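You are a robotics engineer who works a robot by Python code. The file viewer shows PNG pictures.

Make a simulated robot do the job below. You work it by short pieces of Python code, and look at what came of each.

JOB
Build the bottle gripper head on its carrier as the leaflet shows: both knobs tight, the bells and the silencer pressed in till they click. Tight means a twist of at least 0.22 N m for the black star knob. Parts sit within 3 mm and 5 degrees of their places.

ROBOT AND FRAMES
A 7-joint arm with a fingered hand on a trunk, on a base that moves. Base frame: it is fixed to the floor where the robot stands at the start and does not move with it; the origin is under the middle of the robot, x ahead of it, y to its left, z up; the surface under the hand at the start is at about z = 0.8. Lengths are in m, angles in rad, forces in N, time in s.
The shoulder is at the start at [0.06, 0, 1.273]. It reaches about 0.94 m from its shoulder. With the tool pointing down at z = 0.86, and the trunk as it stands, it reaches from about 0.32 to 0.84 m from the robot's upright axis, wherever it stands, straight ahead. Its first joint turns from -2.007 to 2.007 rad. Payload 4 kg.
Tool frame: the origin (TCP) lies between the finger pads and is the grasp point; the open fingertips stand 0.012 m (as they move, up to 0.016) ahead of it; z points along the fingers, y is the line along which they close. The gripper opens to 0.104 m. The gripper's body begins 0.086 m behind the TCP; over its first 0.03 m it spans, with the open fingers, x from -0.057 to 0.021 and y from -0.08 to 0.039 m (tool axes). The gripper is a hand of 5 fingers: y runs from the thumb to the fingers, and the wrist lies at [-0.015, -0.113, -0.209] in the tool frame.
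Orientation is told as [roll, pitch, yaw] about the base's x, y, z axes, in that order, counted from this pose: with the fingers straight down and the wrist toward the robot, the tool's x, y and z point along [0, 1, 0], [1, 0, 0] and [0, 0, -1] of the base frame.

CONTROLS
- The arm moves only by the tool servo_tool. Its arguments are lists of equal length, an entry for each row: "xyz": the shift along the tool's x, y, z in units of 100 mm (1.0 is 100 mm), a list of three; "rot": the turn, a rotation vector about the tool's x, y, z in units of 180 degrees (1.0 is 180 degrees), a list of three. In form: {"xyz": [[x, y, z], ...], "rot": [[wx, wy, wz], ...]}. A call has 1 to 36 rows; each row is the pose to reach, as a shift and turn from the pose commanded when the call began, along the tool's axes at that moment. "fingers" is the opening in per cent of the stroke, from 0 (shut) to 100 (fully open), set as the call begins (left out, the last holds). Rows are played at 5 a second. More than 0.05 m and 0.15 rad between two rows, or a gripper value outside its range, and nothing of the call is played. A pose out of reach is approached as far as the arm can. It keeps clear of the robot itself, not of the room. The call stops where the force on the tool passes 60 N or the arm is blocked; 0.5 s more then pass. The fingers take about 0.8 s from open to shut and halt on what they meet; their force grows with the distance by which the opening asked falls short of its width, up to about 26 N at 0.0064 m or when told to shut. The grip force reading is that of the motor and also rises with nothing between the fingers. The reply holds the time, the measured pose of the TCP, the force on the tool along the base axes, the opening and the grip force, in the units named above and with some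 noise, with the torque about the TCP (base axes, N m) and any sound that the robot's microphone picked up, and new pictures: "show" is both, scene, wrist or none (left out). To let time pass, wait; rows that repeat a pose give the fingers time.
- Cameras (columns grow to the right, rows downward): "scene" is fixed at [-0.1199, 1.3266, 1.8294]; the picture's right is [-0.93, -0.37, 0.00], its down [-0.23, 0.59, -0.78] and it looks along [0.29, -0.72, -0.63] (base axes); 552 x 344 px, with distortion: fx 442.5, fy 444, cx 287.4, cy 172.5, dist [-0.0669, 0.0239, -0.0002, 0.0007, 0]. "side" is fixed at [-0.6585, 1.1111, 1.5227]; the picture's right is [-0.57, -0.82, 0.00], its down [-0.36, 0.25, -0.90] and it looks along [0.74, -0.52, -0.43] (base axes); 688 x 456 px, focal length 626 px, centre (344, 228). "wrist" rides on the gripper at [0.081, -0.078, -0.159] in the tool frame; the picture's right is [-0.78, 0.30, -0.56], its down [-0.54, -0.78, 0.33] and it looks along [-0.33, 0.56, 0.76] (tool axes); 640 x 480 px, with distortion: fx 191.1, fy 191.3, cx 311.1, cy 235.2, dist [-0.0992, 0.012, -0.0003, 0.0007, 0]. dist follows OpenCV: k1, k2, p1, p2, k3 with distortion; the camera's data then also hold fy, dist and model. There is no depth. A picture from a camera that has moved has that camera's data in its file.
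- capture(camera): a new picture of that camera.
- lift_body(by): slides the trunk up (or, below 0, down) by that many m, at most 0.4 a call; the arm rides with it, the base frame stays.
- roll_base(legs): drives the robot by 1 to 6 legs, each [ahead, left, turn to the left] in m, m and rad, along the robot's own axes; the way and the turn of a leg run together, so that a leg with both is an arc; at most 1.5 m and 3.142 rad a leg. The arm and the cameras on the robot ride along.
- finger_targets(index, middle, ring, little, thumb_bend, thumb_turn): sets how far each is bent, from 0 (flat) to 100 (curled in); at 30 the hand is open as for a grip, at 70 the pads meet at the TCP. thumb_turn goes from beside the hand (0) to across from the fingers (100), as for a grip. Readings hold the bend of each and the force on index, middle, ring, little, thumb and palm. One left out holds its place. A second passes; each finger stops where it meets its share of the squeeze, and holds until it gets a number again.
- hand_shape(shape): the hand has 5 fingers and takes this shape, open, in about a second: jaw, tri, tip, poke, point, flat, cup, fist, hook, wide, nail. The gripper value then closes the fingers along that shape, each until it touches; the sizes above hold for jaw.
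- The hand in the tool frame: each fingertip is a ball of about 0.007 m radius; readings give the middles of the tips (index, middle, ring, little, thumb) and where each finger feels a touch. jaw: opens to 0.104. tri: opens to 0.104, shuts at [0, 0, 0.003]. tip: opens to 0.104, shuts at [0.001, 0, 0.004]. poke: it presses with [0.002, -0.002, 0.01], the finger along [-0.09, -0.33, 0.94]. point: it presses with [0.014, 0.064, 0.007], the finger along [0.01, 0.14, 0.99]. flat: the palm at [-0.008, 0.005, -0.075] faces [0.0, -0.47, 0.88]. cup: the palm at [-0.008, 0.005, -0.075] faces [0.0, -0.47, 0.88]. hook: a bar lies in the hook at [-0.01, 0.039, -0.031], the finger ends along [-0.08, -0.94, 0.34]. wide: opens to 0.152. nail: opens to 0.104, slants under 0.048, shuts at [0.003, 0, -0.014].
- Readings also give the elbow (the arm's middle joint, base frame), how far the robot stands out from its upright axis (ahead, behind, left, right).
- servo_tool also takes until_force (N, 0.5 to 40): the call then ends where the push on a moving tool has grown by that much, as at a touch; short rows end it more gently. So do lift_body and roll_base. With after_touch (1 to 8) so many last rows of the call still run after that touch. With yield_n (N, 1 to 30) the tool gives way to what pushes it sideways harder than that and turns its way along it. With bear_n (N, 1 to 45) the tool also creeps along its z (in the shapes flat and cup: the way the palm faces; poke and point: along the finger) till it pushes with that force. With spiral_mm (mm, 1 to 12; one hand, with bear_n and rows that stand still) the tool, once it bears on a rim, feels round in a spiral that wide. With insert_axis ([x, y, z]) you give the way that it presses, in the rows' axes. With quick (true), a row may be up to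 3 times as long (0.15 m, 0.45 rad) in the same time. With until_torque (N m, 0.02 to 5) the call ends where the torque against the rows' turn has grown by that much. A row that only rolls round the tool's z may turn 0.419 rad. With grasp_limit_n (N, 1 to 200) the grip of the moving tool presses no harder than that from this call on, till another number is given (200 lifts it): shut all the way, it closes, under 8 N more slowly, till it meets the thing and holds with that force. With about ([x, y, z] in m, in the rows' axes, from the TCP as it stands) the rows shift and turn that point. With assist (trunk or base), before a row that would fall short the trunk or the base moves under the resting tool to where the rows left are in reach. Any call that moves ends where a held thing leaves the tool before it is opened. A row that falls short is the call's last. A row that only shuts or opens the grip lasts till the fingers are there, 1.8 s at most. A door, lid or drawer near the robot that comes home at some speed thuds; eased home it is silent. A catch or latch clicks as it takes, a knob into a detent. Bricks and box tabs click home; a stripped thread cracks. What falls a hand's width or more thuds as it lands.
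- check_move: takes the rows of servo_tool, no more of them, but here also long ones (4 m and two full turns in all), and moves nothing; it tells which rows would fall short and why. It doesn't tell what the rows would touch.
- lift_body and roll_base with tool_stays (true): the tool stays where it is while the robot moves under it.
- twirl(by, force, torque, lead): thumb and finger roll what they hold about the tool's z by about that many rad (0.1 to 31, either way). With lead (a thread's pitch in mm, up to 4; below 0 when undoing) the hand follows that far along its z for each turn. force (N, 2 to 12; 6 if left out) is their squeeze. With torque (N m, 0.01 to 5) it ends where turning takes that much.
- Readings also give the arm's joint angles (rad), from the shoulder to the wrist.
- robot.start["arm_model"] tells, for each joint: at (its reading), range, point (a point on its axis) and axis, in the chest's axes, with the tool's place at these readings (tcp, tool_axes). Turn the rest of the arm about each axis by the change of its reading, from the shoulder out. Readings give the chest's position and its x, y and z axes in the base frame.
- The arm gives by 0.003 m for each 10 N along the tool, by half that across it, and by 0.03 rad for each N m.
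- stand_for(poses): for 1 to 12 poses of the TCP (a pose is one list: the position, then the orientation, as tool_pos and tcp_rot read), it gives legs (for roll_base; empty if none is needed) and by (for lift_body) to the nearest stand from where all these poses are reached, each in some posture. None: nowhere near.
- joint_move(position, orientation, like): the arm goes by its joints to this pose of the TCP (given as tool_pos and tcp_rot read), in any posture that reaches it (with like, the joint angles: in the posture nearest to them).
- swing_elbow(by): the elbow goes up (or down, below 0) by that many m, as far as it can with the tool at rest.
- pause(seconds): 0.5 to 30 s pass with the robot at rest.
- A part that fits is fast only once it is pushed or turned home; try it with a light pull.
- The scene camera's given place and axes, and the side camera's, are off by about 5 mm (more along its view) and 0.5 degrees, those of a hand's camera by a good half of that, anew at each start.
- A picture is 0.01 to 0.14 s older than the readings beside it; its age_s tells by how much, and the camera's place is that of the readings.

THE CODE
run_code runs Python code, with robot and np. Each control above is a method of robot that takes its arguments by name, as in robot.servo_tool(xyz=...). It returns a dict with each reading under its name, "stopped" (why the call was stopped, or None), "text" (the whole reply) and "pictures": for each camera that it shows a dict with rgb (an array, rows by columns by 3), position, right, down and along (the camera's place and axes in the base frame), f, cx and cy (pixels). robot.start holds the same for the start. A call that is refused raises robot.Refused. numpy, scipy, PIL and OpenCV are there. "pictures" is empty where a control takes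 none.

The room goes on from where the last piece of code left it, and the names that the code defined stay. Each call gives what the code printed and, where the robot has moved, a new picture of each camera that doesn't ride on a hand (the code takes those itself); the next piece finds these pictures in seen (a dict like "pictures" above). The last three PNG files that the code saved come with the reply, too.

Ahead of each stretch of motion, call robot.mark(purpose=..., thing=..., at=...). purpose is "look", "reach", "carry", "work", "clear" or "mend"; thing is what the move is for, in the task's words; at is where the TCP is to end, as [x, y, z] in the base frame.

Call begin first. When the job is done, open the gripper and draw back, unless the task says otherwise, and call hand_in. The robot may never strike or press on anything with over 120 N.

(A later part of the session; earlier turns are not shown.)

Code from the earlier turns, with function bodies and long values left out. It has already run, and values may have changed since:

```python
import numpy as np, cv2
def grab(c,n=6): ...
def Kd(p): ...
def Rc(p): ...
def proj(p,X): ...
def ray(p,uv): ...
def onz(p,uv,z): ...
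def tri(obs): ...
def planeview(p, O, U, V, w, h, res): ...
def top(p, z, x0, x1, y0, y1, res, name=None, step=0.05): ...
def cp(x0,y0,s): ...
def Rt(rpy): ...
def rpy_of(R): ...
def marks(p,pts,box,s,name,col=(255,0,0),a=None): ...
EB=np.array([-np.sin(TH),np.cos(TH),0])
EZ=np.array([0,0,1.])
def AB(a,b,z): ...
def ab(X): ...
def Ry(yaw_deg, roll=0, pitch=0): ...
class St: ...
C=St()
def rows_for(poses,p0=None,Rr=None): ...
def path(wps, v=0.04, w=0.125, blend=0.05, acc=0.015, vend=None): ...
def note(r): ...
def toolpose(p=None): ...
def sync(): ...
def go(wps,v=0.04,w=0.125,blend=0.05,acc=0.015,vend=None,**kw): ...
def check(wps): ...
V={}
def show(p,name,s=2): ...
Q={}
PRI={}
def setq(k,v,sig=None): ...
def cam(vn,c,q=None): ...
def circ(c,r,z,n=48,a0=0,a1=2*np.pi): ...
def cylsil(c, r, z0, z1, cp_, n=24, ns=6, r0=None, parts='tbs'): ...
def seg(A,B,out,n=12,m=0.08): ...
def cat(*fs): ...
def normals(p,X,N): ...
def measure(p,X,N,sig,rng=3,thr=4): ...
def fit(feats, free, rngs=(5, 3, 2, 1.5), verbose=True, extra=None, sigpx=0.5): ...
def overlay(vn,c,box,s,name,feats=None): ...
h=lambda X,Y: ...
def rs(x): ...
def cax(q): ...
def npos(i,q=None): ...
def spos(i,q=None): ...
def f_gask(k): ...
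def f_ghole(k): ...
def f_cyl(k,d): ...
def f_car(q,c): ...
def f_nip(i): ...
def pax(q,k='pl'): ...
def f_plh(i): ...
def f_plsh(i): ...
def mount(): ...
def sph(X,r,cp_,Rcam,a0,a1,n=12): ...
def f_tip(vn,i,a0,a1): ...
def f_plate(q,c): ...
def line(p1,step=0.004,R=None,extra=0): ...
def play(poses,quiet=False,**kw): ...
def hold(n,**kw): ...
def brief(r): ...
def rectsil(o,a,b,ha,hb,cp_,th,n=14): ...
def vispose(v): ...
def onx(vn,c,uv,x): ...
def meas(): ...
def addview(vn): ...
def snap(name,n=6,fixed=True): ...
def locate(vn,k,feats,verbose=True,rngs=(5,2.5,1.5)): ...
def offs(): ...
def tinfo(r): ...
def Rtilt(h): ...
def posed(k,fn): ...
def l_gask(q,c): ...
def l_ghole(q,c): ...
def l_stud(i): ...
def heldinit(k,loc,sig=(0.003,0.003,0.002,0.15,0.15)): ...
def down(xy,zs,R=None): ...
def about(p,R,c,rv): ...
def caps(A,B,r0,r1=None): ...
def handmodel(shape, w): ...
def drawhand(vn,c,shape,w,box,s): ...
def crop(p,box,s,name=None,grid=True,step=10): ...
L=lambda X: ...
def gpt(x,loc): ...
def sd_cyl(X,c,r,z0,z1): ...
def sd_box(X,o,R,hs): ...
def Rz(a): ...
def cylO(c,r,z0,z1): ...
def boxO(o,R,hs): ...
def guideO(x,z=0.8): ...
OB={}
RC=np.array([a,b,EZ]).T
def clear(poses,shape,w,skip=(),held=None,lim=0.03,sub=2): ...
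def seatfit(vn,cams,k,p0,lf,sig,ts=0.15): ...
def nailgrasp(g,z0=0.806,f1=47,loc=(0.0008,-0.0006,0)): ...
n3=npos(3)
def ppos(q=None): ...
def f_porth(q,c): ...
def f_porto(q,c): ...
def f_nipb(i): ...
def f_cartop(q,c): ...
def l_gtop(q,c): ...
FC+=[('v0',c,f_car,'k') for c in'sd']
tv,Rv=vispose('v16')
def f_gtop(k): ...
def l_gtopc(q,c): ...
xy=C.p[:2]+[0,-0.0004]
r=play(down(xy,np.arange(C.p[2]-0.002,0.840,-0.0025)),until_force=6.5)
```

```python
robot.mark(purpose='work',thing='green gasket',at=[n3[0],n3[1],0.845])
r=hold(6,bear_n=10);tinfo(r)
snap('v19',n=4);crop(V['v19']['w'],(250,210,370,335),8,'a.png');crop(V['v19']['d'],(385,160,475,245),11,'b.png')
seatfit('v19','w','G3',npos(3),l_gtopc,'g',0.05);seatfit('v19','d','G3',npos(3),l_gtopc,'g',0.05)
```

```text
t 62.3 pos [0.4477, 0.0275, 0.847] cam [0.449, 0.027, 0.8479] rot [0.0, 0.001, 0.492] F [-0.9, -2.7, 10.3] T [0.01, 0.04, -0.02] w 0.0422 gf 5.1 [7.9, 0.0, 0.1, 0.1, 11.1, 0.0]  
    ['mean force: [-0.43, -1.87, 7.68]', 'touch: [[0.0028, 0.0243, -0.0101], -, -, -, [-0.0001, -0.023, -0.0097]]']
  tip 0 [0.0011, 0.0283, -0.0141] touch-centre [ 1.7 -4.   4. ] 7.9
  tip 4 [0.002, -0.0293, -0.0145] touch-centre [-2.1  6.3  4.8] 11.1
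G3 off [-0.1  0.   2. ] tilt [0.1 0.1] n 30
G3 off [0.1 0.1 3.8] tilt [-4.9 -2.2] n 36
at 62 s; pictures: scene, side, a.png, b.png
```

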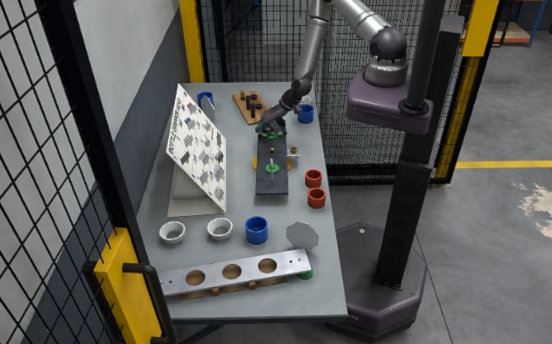

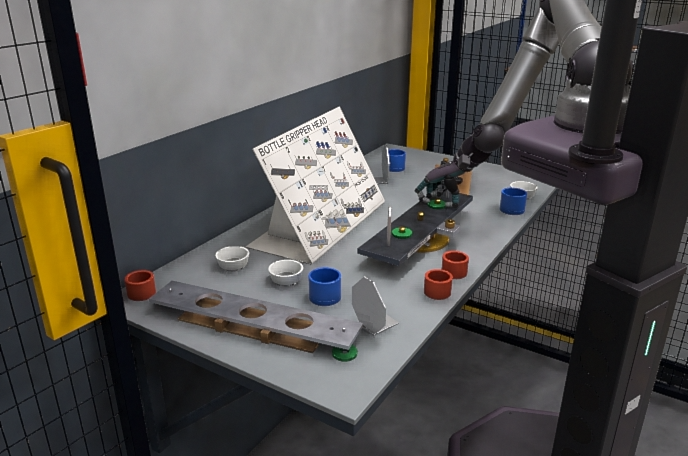

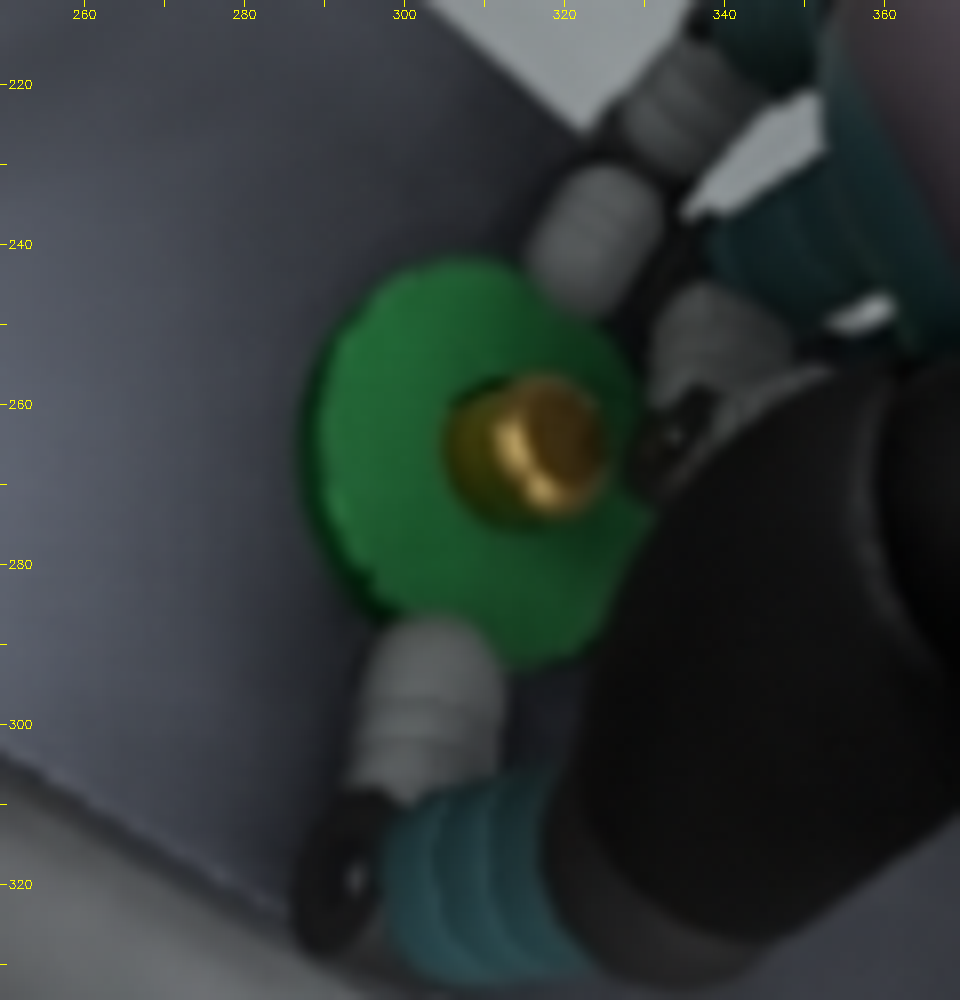

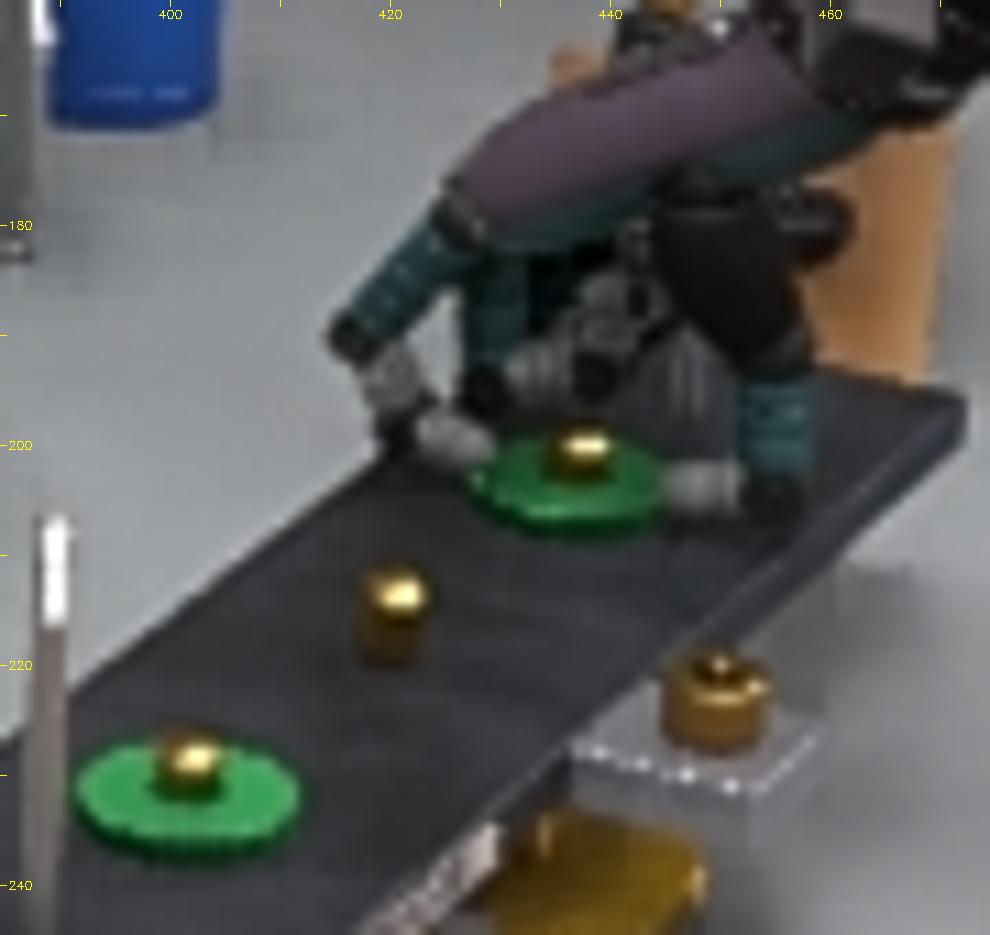

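```python
Q['car'][3]=0.854;PRI['car']=(Q['car'].copy(),np.array([.01,.01,.01,.0002]))
fit(FC,['car','card','nip','nipr','pt','th']+['v_'+v for v in ['v0','v1','v2','v7','v16','v12','v8']],rngs=(2,1.5))
_hm=handmodel
def handmodel(shape,w):
    S=_hm(shape,w); h=w/2+0.007
    mcp=[(0.010,0.0305,-0.078),(-0.009,0.032,-0.080)]
    def fing(m,pip,dip,tip): return np.vstack([caps(m,pip,0.0092),caps(pip,dip,0.009,0.008),caps(dip,tip,0.008,0.0075)])
    if shape in('nail','tip'): S['middle']=fing(mcp[1],(-0.009,0.0247,-0.028),(-0.009,-0.004,-0.033),(-0.009,-0.004,-0.05))
    if shape=='nail' and w<0.06:
        z=np.interp(w,[0,0.046,0.057,0.1],[-0.014,-0.014,-0.007,0.003]); S['index']=fing(mcp[0],(0.005,0.036+0.45*w,-0.040),(0.002,h+0.0155,z-0.004),(0.001,h,z))
    if shape=='tip':
        k=np.interp(w,[0,0.104],[1,0]); S['index']=fing(mcp[0],(0.005,0.028+0.27*w,-0.031),(0.002,h+0.001+0.011*k,-0.007),(0.001,h,0.004))
    return S
o,a,b=pax(Q);OB['plate']=boxO(o*[1,1,0]+[0,0,0.8275],np.array([a,b,EZ]).T,[0.2203,0.0382,0.0052])
o,a,b=cax(Q);OB['carrier']=boxO(o-EZ*0.007,RC,[0.055,0.22,0.007])
gB=np.r_[Q['gB'],0.8085];o,a,b=pax(Q);print((gB-o)@a,(gB-o)@b)
def tipose(c,yaw,roll,pitch=0,loc=(0.0005,0,0.0035)): R=Ry(yaw,roll,pitch); return c-R@np.array(loc),R
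for roll in(0,-15,-25,-35):
    for yaw in (66,72,78,84):
        print(roll,yaw,[clear([tipose(gB,yaw,roll)],'tip',w,['table'],lim=0.012) for w in(0.043,0.056)])
for dd in (0.04,0.05,0.06):
    for ang in (168,150,135):
        c=gB+dd*np.array([np.cos(np.radians(ang)),np.sin(np.radians(ang)),0]);print(dd,ang,ab(c),[(y,clear([(c*[1,1,0]+[0,0,0.793],Ry(y))],'nail',0.05,['table'],lim=0.02)[:1]) for y in(60,78,95)])
```

```text
n 618 med|e| 0.152
  car [0.4089 0.1231 0.3988 0.8535] +- [0.2 0.3 0.7 0.2]
  card [0.2191 0.0546 0.1012 0.17  ] +- [0.2 0.1 0.2 3. ]
  nip [0.0068 0.0188] +- [0.1 0.3]
  nipr [0.0076] +- [0.1]
  pt [-0.0797  0.      0.8679  0.0125  0.0061] +- [0.2 0.2 1.  3.  0.1]
  th [0.0138 0.007 ] +- [0.7 3. ]
  v_v0 [-0.0002 -0.0008  0.0002 -0.0003 -0.0017  0.0016] +- [0.5 0.5 0.5 1.1 1.  1. ]
  v_v1 [-0.0009  0.0003 -0.0008  0.0007  0.0004  0.0002] +- [0.4 0.4 0.4 1.1 1.1 1. ]
  v_v2 [ 0.0017 -0.0012 -0.0002  0.0011 -0.0002 -0.0017] +- [0.5 0.5 0.5 1.  1.2 1.1]
  v_v7 [-0.0005  0.0007 -0.001   0.0006  0.0015  0.0016] +- [0.4 0.4 0.4 1.2 1.3 1.2]
  v_v16 [-0.0009  0.0001 -0.0013 -0.0003 -0.0003 -0.0002] +- [0.3 0.3 0.3 1.1 1.1 0.9]
  v_v12 [-0.     -0.0007 -0.001   0.0001 -0.0013 -0.0006] +- [0.3 0.4 0.3 1.3 1.3 1. ]
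  v_v8 [ 0.0012  0.0001 -0.0011 -0.0001  0.0005 -0.0002] +- [0.3 0.4 0.3 1.1 1.4 1.1]
-0.2070137914463107 0.023594306959355483
0 66 [[('plate', -2, 'middle', 0)], [('plate', -2, 'middle', 0)]]
0 72 [[('plate', -2, 'middle', 0)], [('plate', -2, 'middle', 0)]]
0 78 [[('plate', -2, 'middle', 0)], [('plate', -2, 'middle', 0)]]
0 84 [[('plate', -2, 'middle', 0)], [('plate', -2, 'middle', 0)]]
-15 66 [[('plate', -1, 'middle', 0)], [('plate', -1, 'middle', 0)]]
-15 72 [[('plate', -1, 'middle', 0)], [('plate', -1, 'middle', 0)]]
-15 78 [[('plate', 0, 'middle', 0)], [('plate', 0, 'middle', 0)]]
-15 84 [[('plate', 0, 'middle', 0)], [('plate', 0, 'middle', 0)]]
-25 66 [[('plate', 0, 'middle', 0)], [('plate', 0, 'middle', 0)]]
-25 72 [[('plate', 0, 'middle', 0)], [('plate', 0, 'middle', 0)]]
-25 78 [[('plate', 1, 'middle', 0)], [('plate', 1, 'middle', 0)]]
-25 84 [[('plate', 1, 'middle', 0)], [('plate', 1, 'middle', 0)]]
-35 66 [[('plate', 0, 'middle', 0)], [('plate', 0, 'middle', 0)]]
-35 72 [[('plate', 0, 'middle', 0)], [('plate', 0, 'middle', 0)]]
-35 78 [[('plate', 1, 'middle', 0)], [('plate', 1, 'middle', 0)]]
-35 84 [[('plate', 1, 'middle', 0)], [('plate', 1, 'middle', 0)]]
0.04 168 [0.2998 0.4869 0.8085] [(60, [('plate', -13, 'ring', 0)]), (78, [('plate', -11, 'ring', 0)]), (95, [('plate', -8, 'ring', 0)])]
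0.04 150 [0.3085 0.4959 0.8085] [(60, [('plate', -11, 'ring', 0)]), (78, [('plate', -7, 'ring', 0)]), (95, [('plate', -2, 'little', 0)])]
0.04 135 [0.3175 0.5011 0.8085] [(60, [('plate', -8, 'ring', 0)]), (78, [('plate', -5, 'little', 0)]), (95, [('plate', -2, 'little', 0)])]
0.05 168 [0.2916 0.4927 0.8085] [(60, [('plate', -6, 'little', 0)]), (78, [('plate', -6, 'little', 0)]), (95, [('plate', -2, 'little', 0)])]
0.05 150 [0.3024 0.5039 0.8085] [(60, [('plate', -6, 'little', 0)]), (78, [('plate', -3, 'little', 0)]), (95, [('plate', 2, 'little', 0)])]
0.05 135 [0.3138 0.5103 0.8085] [(60, [('plate', -6, 'little', 0)]), (78, [('plate', -1, 'little', 0)]), (95, [('plate', 5, 'little', 0)])]
0.06 168 [0.2834 0.4984 0.8085] [(60, [('plate', -6, 'little', 0)]), (78, [('plate', -3, 'little', 0)]), (95, [('plate', 0, 'little', 0)])]
0.06 150 [0.2964 0.5119 0.8085] [(60, [('plate', -2, 'little', 0)]), (78, [('plate', 2, 'little', 0)]), (95, [('plate', 9, 'little', 0)])]
0.06 135 [0.3101 0.5196 0.8085] [(60, [('plate', 1, 'little', 0)]), (78, [('plate', 6, 'little', 0)]), (95, [('plate', 13, 'thumb', 0)])]
at 62 s; pictures: none, as the robot has not moved
```

```python
for roll in(0,-8,-15):
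    for yaw in (60,66,72,78,84):
        p,R=tipose(gB,yaw,roll,0,(0,0,0.004))
        print(roll,yaw,[clear([(p+[0,0,dz],R) for dz in dzs],'tri',w,['table'],lim=0.012) for w,dzs in((0.040,[0]),(0.072,np.arange(0,0.04,0.005)))])
for (a_,b_) in [(0.315,0.53),(0.31,0.535),(0.315,0.54)]:
    print(a_,b_,[(y,clear([(AB(a_,b_,0.793),Ry(y))],'nail',0.05,['table'],lim=0.03)[:1]) for y in(60,72,85)])
```

```text
0 60 [[('plate', -9, 'middle', 0), ('rest', 0, 'middle', 0)], [('plate', -11, 'middle', 4), ('rest', -7, 'middle', 0)]]
0 66 [[('plate', -5, 'middle', 0), ('rest', 2, 'middle', 0)], [('plate', -7, 'middle', 3.5), ('rest', -5, 'middle', 0)]]
0 72 [[('plate', 0, 'middle', 0), ('rest', 4, 'middle', 0)], [('rest', -3, 'middle', 0), ('plate', -2, 'middle', 3)]]
0 78 [[('plate', 3, 'middle', 0), ('rest', 6, 'middle', 0)], [('rest', 1, 'middle', 0), ('plate', 2, 'middle', 3)]]
0 84 [[('plate', 0, 'thumb', 0), ('rest', 9, 'middle', 0)], [('plate', 3, 'ring', 0), ('rest', 5, 'middle', 0)]]
-8 60 [[('plate', -8, 'middle', 0), ('rest', 1, 'middle', 0)], [('plate', -11, 'middle', 3.5), ('rest', -6, 'middle', 0)]]
-8 66 [[('plate', -3, 'middle', 0), ('rest', 3, 'middle', 0)], [('plate', -7, 'middle', 3.5), ('rest', -4, 'middle', 0.5)]]
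-8 72 [[('plate', 0, 'middle', 0), ('rest', 5, 'middle', 0)], [('plate', -2, 'middle', 3), ('rest', -1, 'middle', 0.5)]]
-8 78 [[('plate', 2, 'middle', 0), ('rest', 8, 'middle', 0)], [('plate', 2, 'middle', 3), ('rest', 2, 'middle', 0)]]
-8 84 [[('plate', 1, 'thumb', 0), ('rest', 11, 'middle', 0)], [('plate', 5, 'middle', 3), ('rest', 7, 'middle', 0)]]
-15 60 [[('plate', -6, 'middle', 0), ('rest', 2, 'middle', 0)], [('plate', -11, 'middle', 3.5), ('rest', -5, 'middle', 0)]]
-15 66 [[('plate', -3, 'middle', 0), ('rest', 4, 'middle', 0)], [('plate', -6, 'middle', 3), ('rest', -3, 'middle', 0)]]
-15 72 [[('plate', 0, 'middle', 0), ('rest', 6, 'middle', 0)], [('plate', -2, 'middle', 2.5), ('rest', 0, 'middle', 0)]]
-15 78 [[('plate', 1, 'middle', 0), ('rest', 9, 'middle', 0)], [('plate', 2, 'middle', 3), ('rest', 3, 'middle', 0)]]
-15 84 [[('plate', 2, 'thumb', 0)], [('plate', 5, 'middle', 3), ('rest', 8, 'middle', 0)]]
0.315 0.53 [(60, [('plate', 10, 'little', 0)]), (72, [('plate', 13, 'little', 0)]), (85, [('plate', 16, 'thumb', 0)])]
0.31 0.535 [(60, [('plate', 15, 'little', 0)]), (72, [('plate', 18, 'little', 0)]), (85, [('plate', 23, 'thumb', 0)])]
0.315 0.54 [(60, [('plate', 19, 'little', 0)]), (72, [('plate', 22, 'little', 0)]), (85, [('plate', 21, 'thumb', 0)])]
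at 62 s; pictures: none, as the robot has not moved
```

```python
n3=npos(3);robot.mark(purpose='clear',thing='green gasket',at=[n3[0],n3[1],0.90])
r=play([(np.r_[C.p[:2],z],C.R) for z in (0.8495,0.851,0.855,0.865,0.885)]+[(np.r_[C.p[:2],0.905]+EB*0.008,C.R),(np.r_[C.p[:2],0.92]+EB*0.02,C.R)],fingers=51)
pG,RG=tipose(gB+Ry(82)[:,0]*0.001,82,-8,0,(0,0,0.004))
robot.mark(purpose='reach',thing='green gasket under the plate',at=pG.tolist())
r=robot.hand_shape(shape='tri');note(r)
wp=[(AB(0.43,-0.02,1.01),Ry(35)),(AB(0.41,0.25,1.01),Ry(58)),(pG*[1,1,0]+[0,0,1.0],RG),(pG*[1,1,0]+[0,0,0.855],RG)]
ps=path(wp,v=0.035,blend=0.05);cl=clear(ps,'tri',0.085,['table'],lim=0.06);print(len(ps),cl,check(wp))
if min(x[1] for x in cl)>8:
    r=play(ps,fingers=68);print(r['fingertips'])
    snap('v20');crop(V['v20']['w'],(200,170,420,400),5,'a.png');crop(V['v20']['d'],(290,270,410,380),9,'b.png');crop(V['v20']['d'],(385,185,465,245),11,'c.png')
```

```text
t 64.3 pos [0.4434, 0.0468, 0.9196] cam [0.4427, 0.0456, 0.9206] rot [0.0, 0.002, 0.492] F [-0.6, 0.3, 1.1] T [0.01, -0.02, -0.01] w 0.0524 gf 0.2 [0.0, 0.0, 0.1, 0.0, 0.1, 0.0]  
24 [('plate', 19, 'middle', 23), ('gd1', 22, 'thumb', 22), ('rest', 27, 'middle', 23), ('stud2', 52, 'little', 0), ('stud1', 57, 'index', 7)] every row is in reach
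fingertips at the last pose, as now bent (base frame): [[0.123, 0.614, 0.852], [0.141, 0.612, 0.853], [0.14, 0.547, 0.914], [0.15, 0.544, 0.922], [0.115, 0.497, 0.854]]
t 70.7 pos [0.1245, 0.5555, 0.8538] cam [0.1242, 0.557, 0.8549] rot [-0.138, -0.001, 1.428] F [0.4, 0.9, 0.6] T [0.0, -0.01, -0.03] w 0.0723 gf 0.0 [0.1, 0.1, 0.0, 0.0, 0.0, 0.0]  
[[0.0097, 0.0439, 0.0039], [-0.0087, 0.0431, 0.0041], [-0.0253, -0.0075, -0.0547], [-0.0353, -0.0074, -0.0619], [-0.0006, -0.043, 0.0027]]
at 71 s; pictures: scene, side, a.png, b.png, c.png
```

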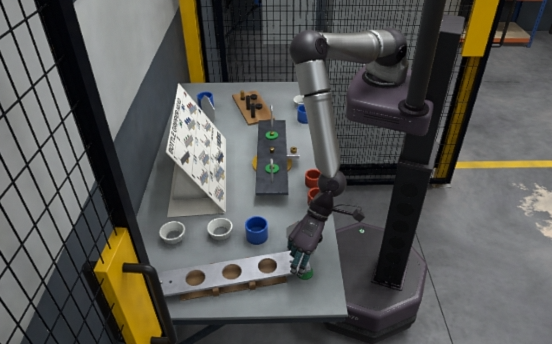

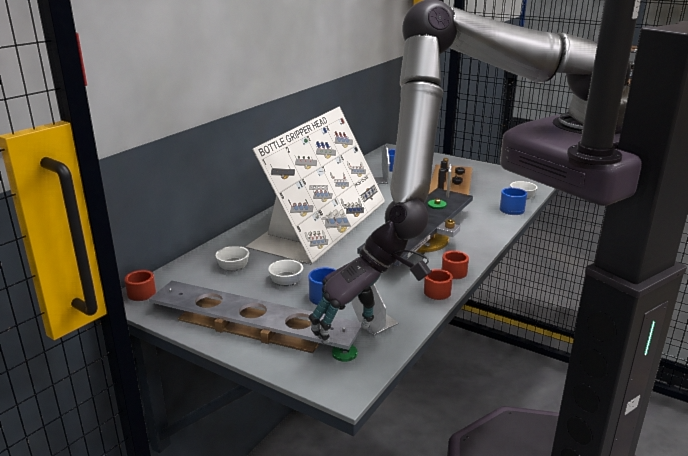

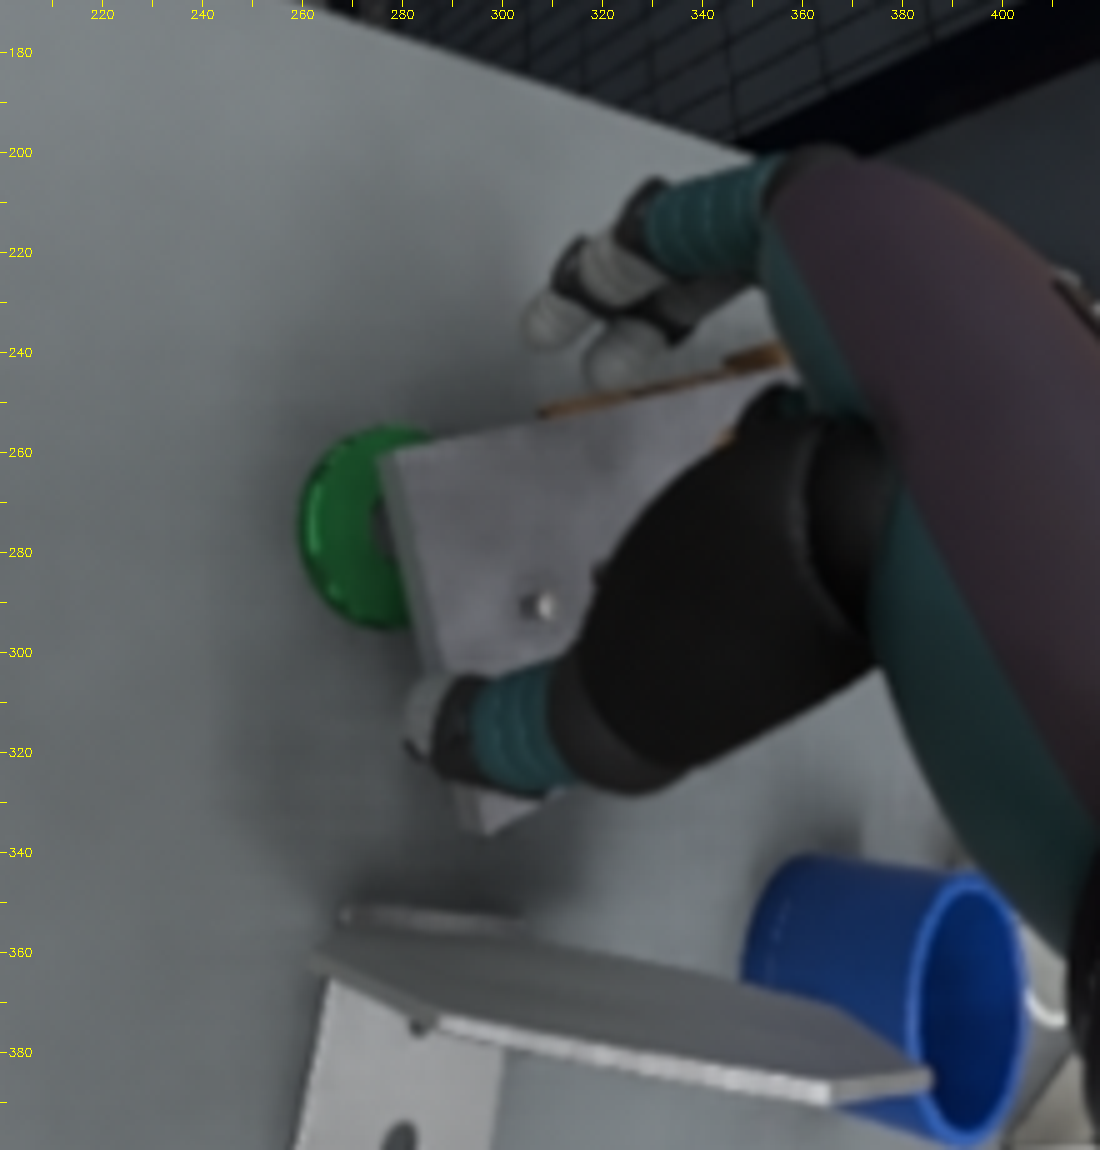

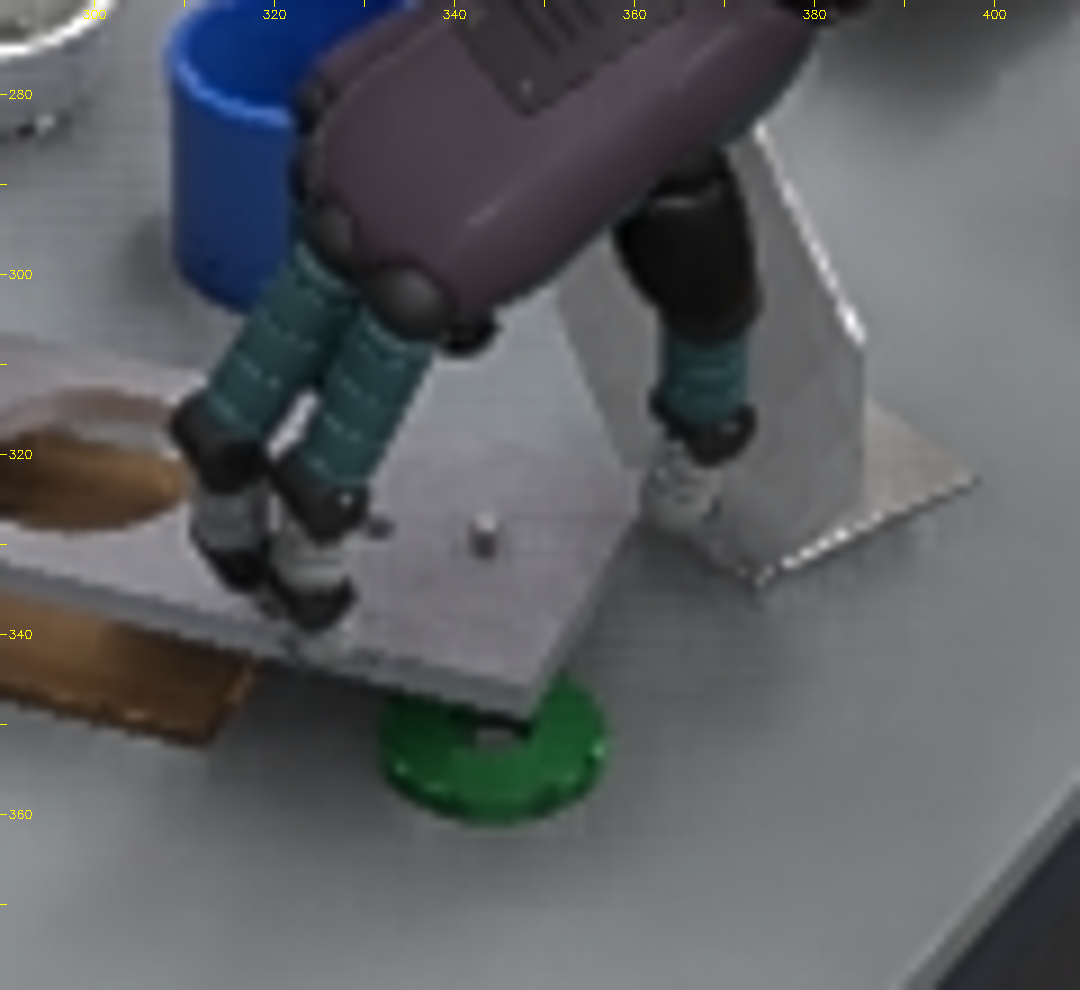

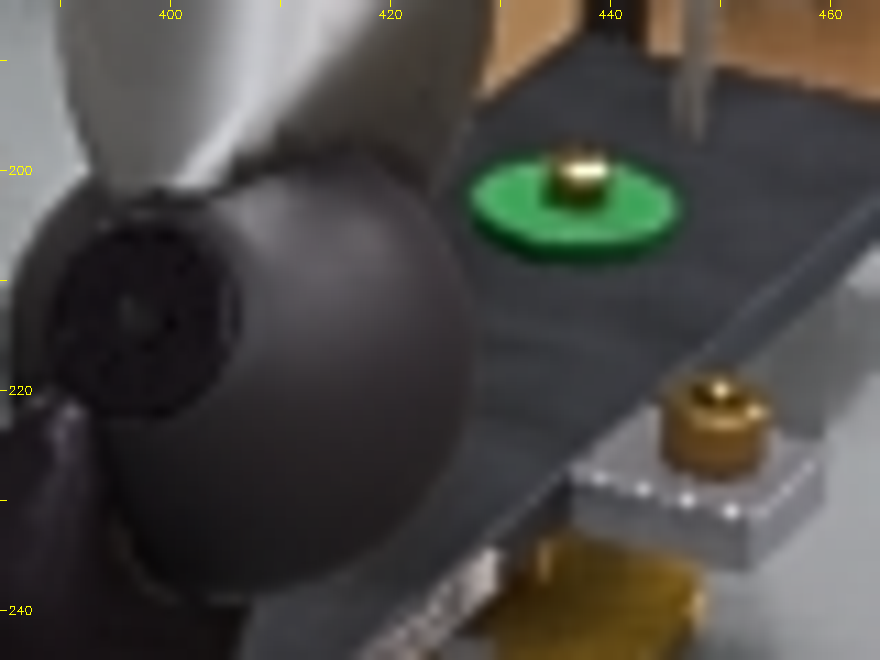

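```python
gB0=Q['gB'].copy();g=locate('v20','gB',[(f_gask('gB'),'g')]);print(g-gB0)
o,a,b=pax(Q)
marks(cam('v20','w'),[o-a*.22+b*.038,o-a*.22-b*.038,o-a*.22+b*.038-EZ*.008,o-a*.195,o-a*.195+EZ*.006],(250,230,340,345),9,'a.png')
pG,RG=tipose(np.r_[g,0.8085]+Ry(82)[:,0]*0.001,82,-8,0,(0,0,0.004));xy=(pG+offs())[:2];print(xy-C.p[:2])
r=play(down(xy,list(np.arange(0.85,0.819,-0.005))+list(np.arange(0.8175,0.806,-0.0025))),until_force=2.5);print(r['fingertips'])
snap('v21',n=3);crop(V['v21']['w'],(250,200,390,345),7,'b.png');crop(V['v21']['d'],(305,305,395,380),12,'c.png')
```

```text
n 22 med|e| 0.245
  gB [0.1246 0.5574] +- [0.2 0.2]
[-0.00019228  0.00042261]
[-0.00135587  0.00171494]
t 73.7 pos [0.1221, 0.5598, 0.8135] cam [0.1223, 0.5589, 0.8138] rot [-0.138, -0.003, 1.426] F [-0.5, -0.2, 0.2] T [0.01, 0.01, 0.01] w 0.0723 gf 0.1 [0.1, 0.1, 0.0, 0.0, 0.0, 0.1] STOP: stopped in row 12: the force on the tool changed by as much as was asked; the commanded pose now lies on the row's line, as far along as the tool got
[[0.0093, 0.0418, 0.0036], [-0.0087, 0.0431, 0.0041], [-0.0253, -0.0075, -0.0547], [-0.0353, -0.0074, -0.0619], [-0.0006, -0.043, 0.0027]]
at 74 s; pictures: scene, side, a.png, b.png, c.png
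```

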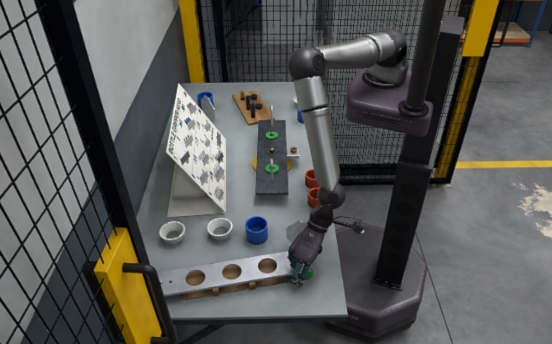

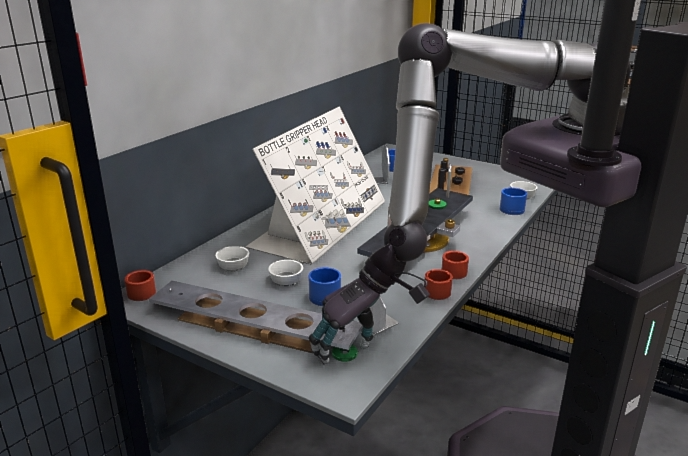

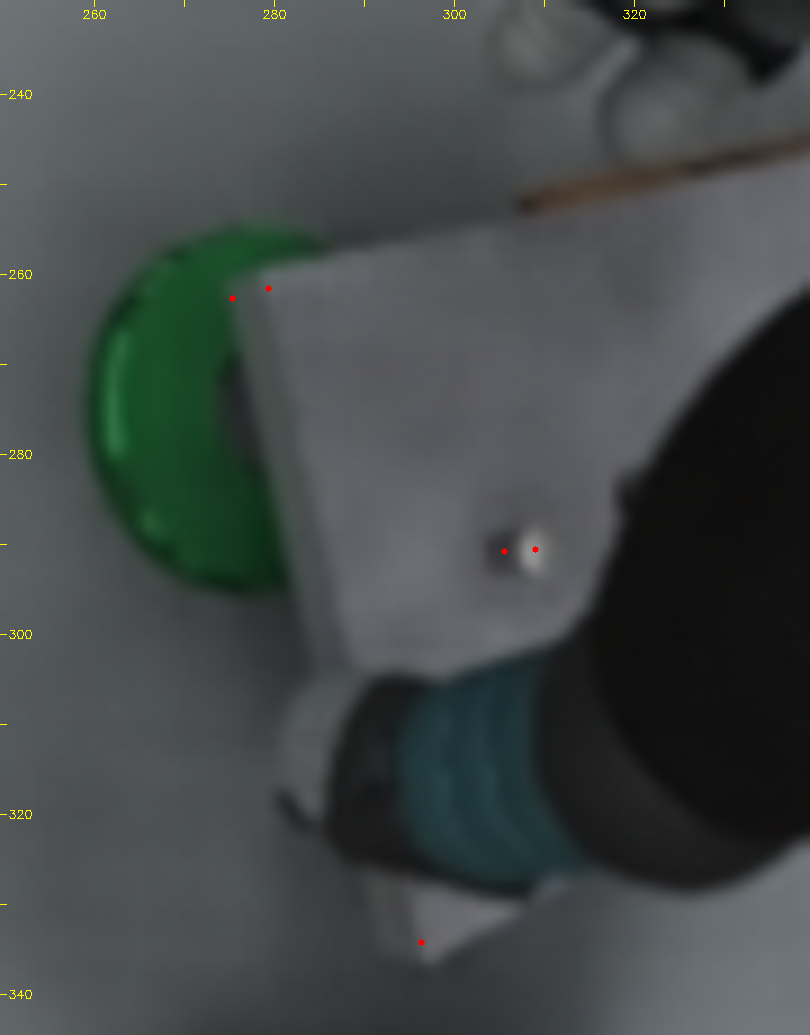

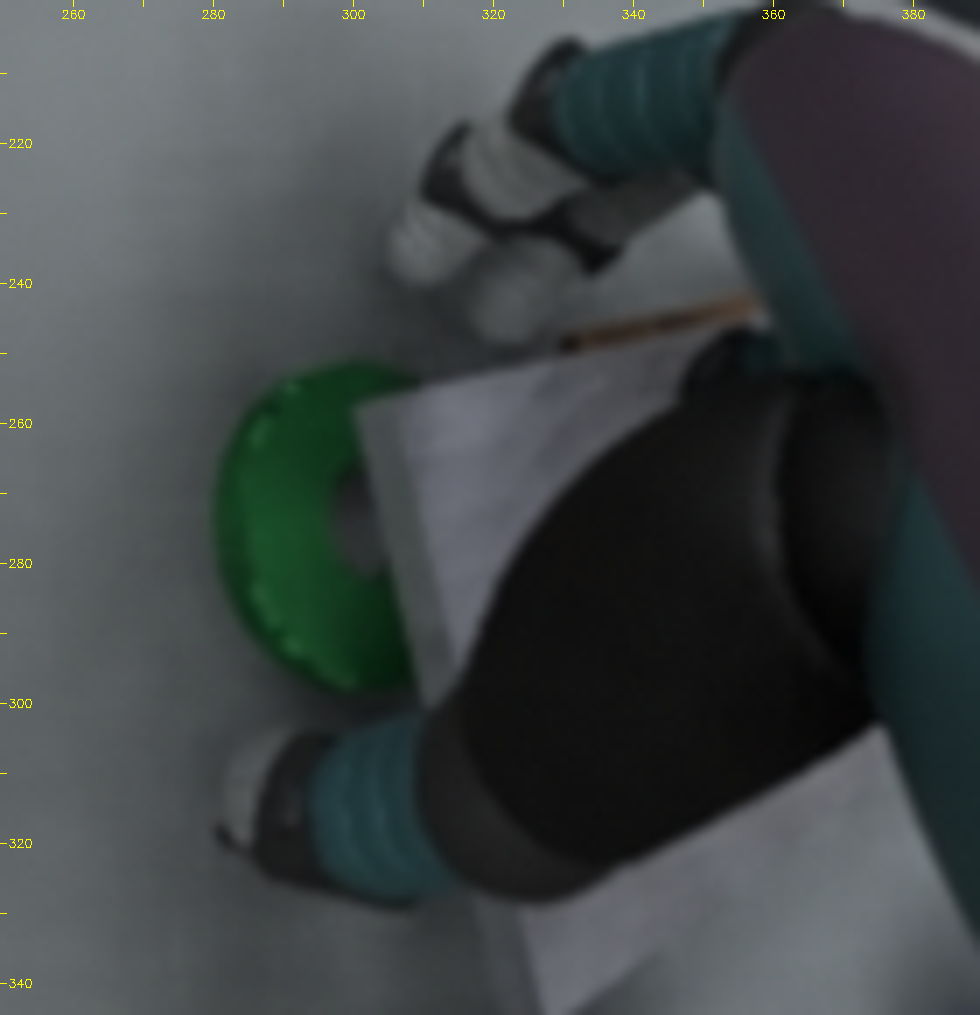

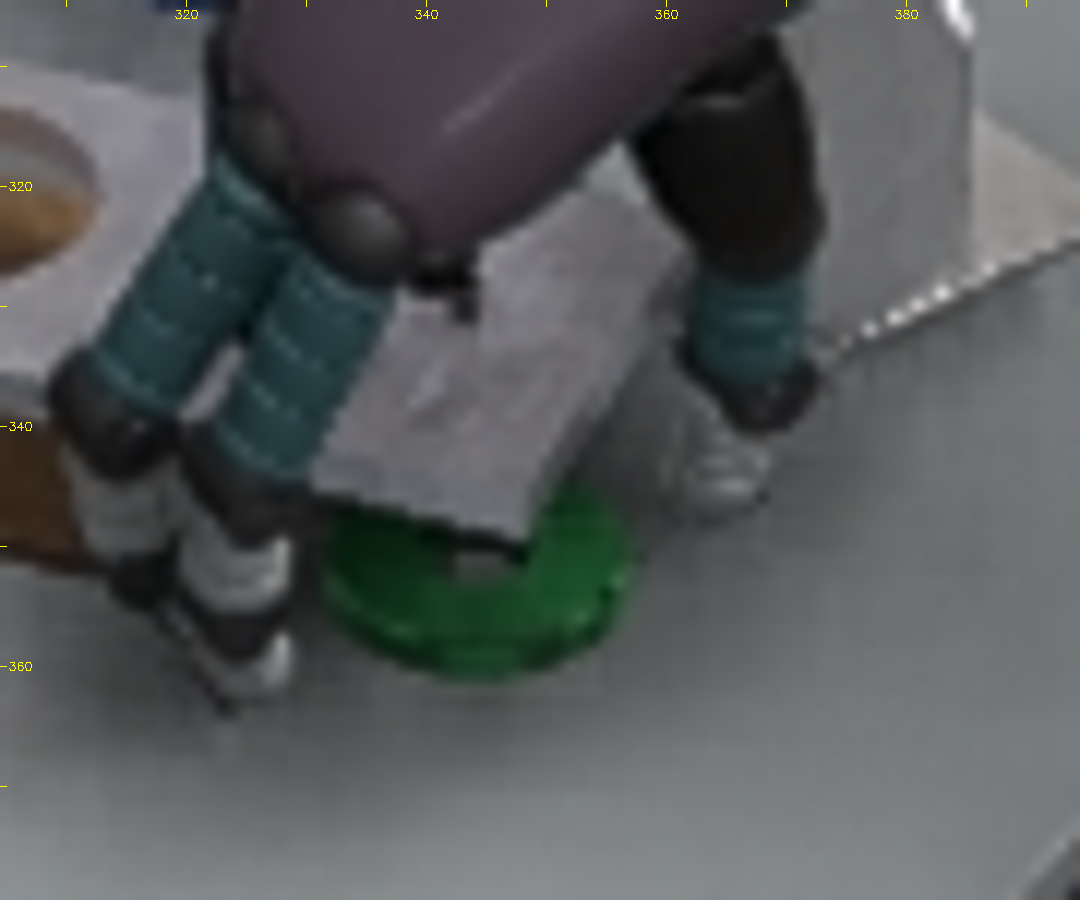

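```python
r=hold(6,fingers=0,grasp_limit_n=4.5,bear_n=2);tinfo(r)
snap('v22',n=3);crop(V['v22']['w'],(250,200,390,345),7,'b.png');crop(V['v22']['d'],(305,305,395,380),12,'c.png')
```

```text
t 76.5 pos [0.1216, 0.5592, 0.8136] cam [0.1219, 0.5591, 0.8142] rot [-0.138, -0.003, 1.428] F [0.7, -0.6, 2.4] T [0.02, 0.02, 0.0] w 0.0391 gf 3.9 [2.3, 2.4, 0.0, 0.0, 4.1, 0.1]  
    ['mean force: [-0.01, -0.21, 2.11]', 'touch: [[0.0089, 0.0208, 0.0078], [-0.0061, 0.0203, 0.0084], -, -, [0.001, -0.0257, 0.0062]]']
  tip 0 [0.0083, 0.0246, 0.0032] touch-centre [ 0.6 -3.8  4.6] 2.3
  tip 1 [-0.0081, 0.0233, 0.0042] touch-centre [ 2.  -3.   4.2] 2.4
  tip 4 [0.0, -0.0301, 0.0025] touch-centre [1.  4.4 3.7] 4.1
at 77 s; pictures: scene, side, b.png, c.png
```

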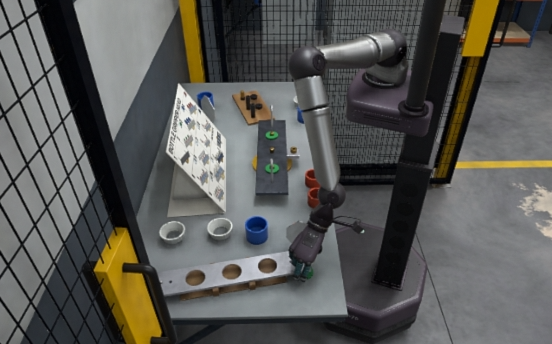

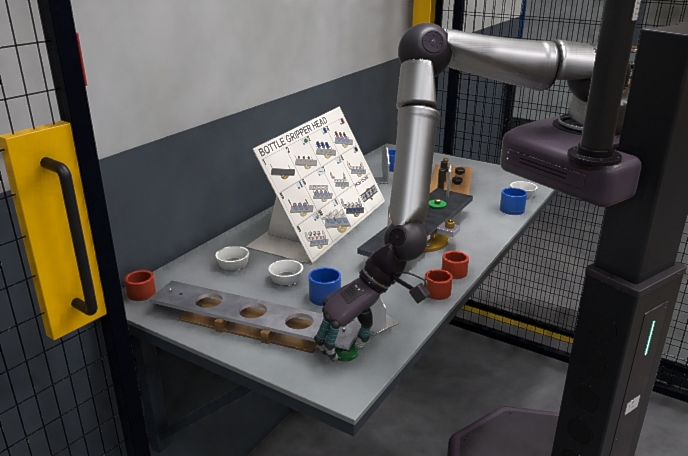

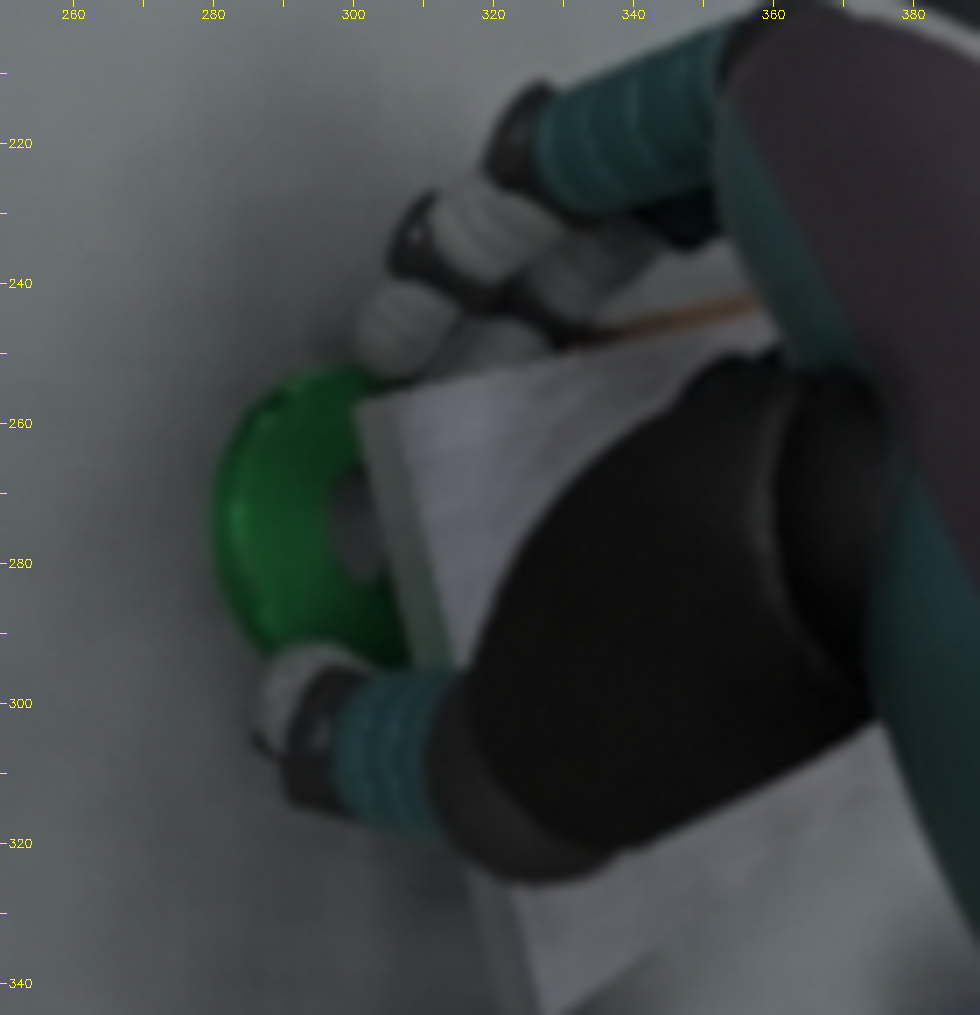

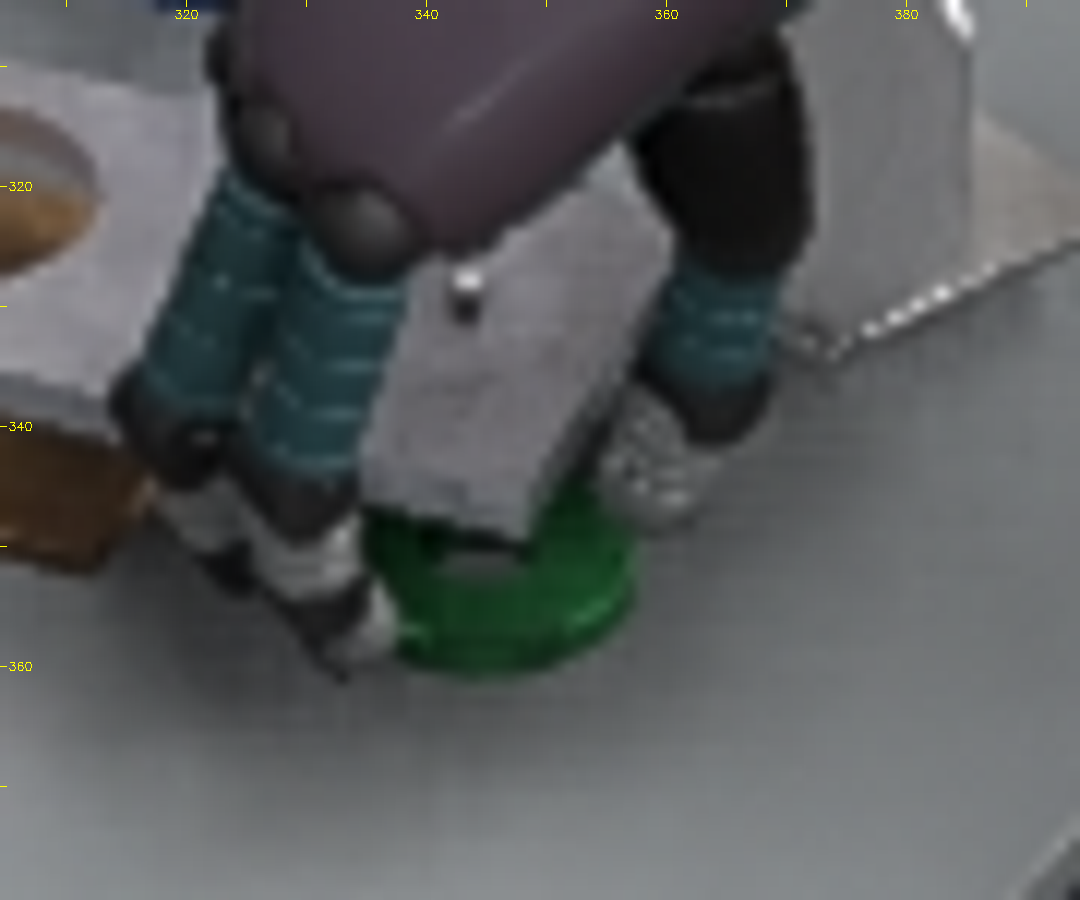

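```python
end=AB(0.311,0.535,C.p[2]);robot.mark(purpose='work',thing='green gasket under the plate',at=end.tolist())
d=np.array([np.cos(np.radians(170)),np.sin(np.radians(170)),0])
wp=[(C.p+d*0.028,Ry(82,-6)),(end,Ry(76,0))]
ps=path(wp,v=0.010,blend=0.014,acc=0.004);print(len(ps),clear(ps,'tri',0.04,['table'],lim=0.012))
r=play(ps,bear_n=2.5);tinfo(r)
snap('v23',n=3);crop(V['v23']['w'],(250,200,390,345),7,'b.png');crop(V['v23']['d'],(285,305,395,400),10,'c.png')
```

```text
10 [('plate', 5, 'thumb', 0)]
t 79.4 pos [0.0767, 0.6142, 0.816] cam [0.0772, 0.6146, 0.8145] rot [0.002, 0.002, 1.326] F [0.6, -2.0, 5.1] T [-0.06, 0.0, -0.02] w 0.0363 gf 4.3 [1.3, 2.9, 0.0, 0.1, 5.1, 0.0]  
    ['touch: [[0.0071, 0.0192, 0.0082], [-0.0071, 0.0198, 0.0079], -, -, [0.0012, -0.026, 0.0066]]']
  tip 0 [0.0093, 0.0234, 0.0038] touch-centre [-2.2 -4.2  4.4] 1.3
  tip 1 [-0.0091, 0.0239, 0.0042] touch-centre [ 2.  -4.1  3.7] 2.9
  tip 4 [0.0002, -0.0307, 0.0034] touch-centre [1.  4.7 3.2] 5.1
at 79 s; pictures: scene, side, b.png, c.png
```

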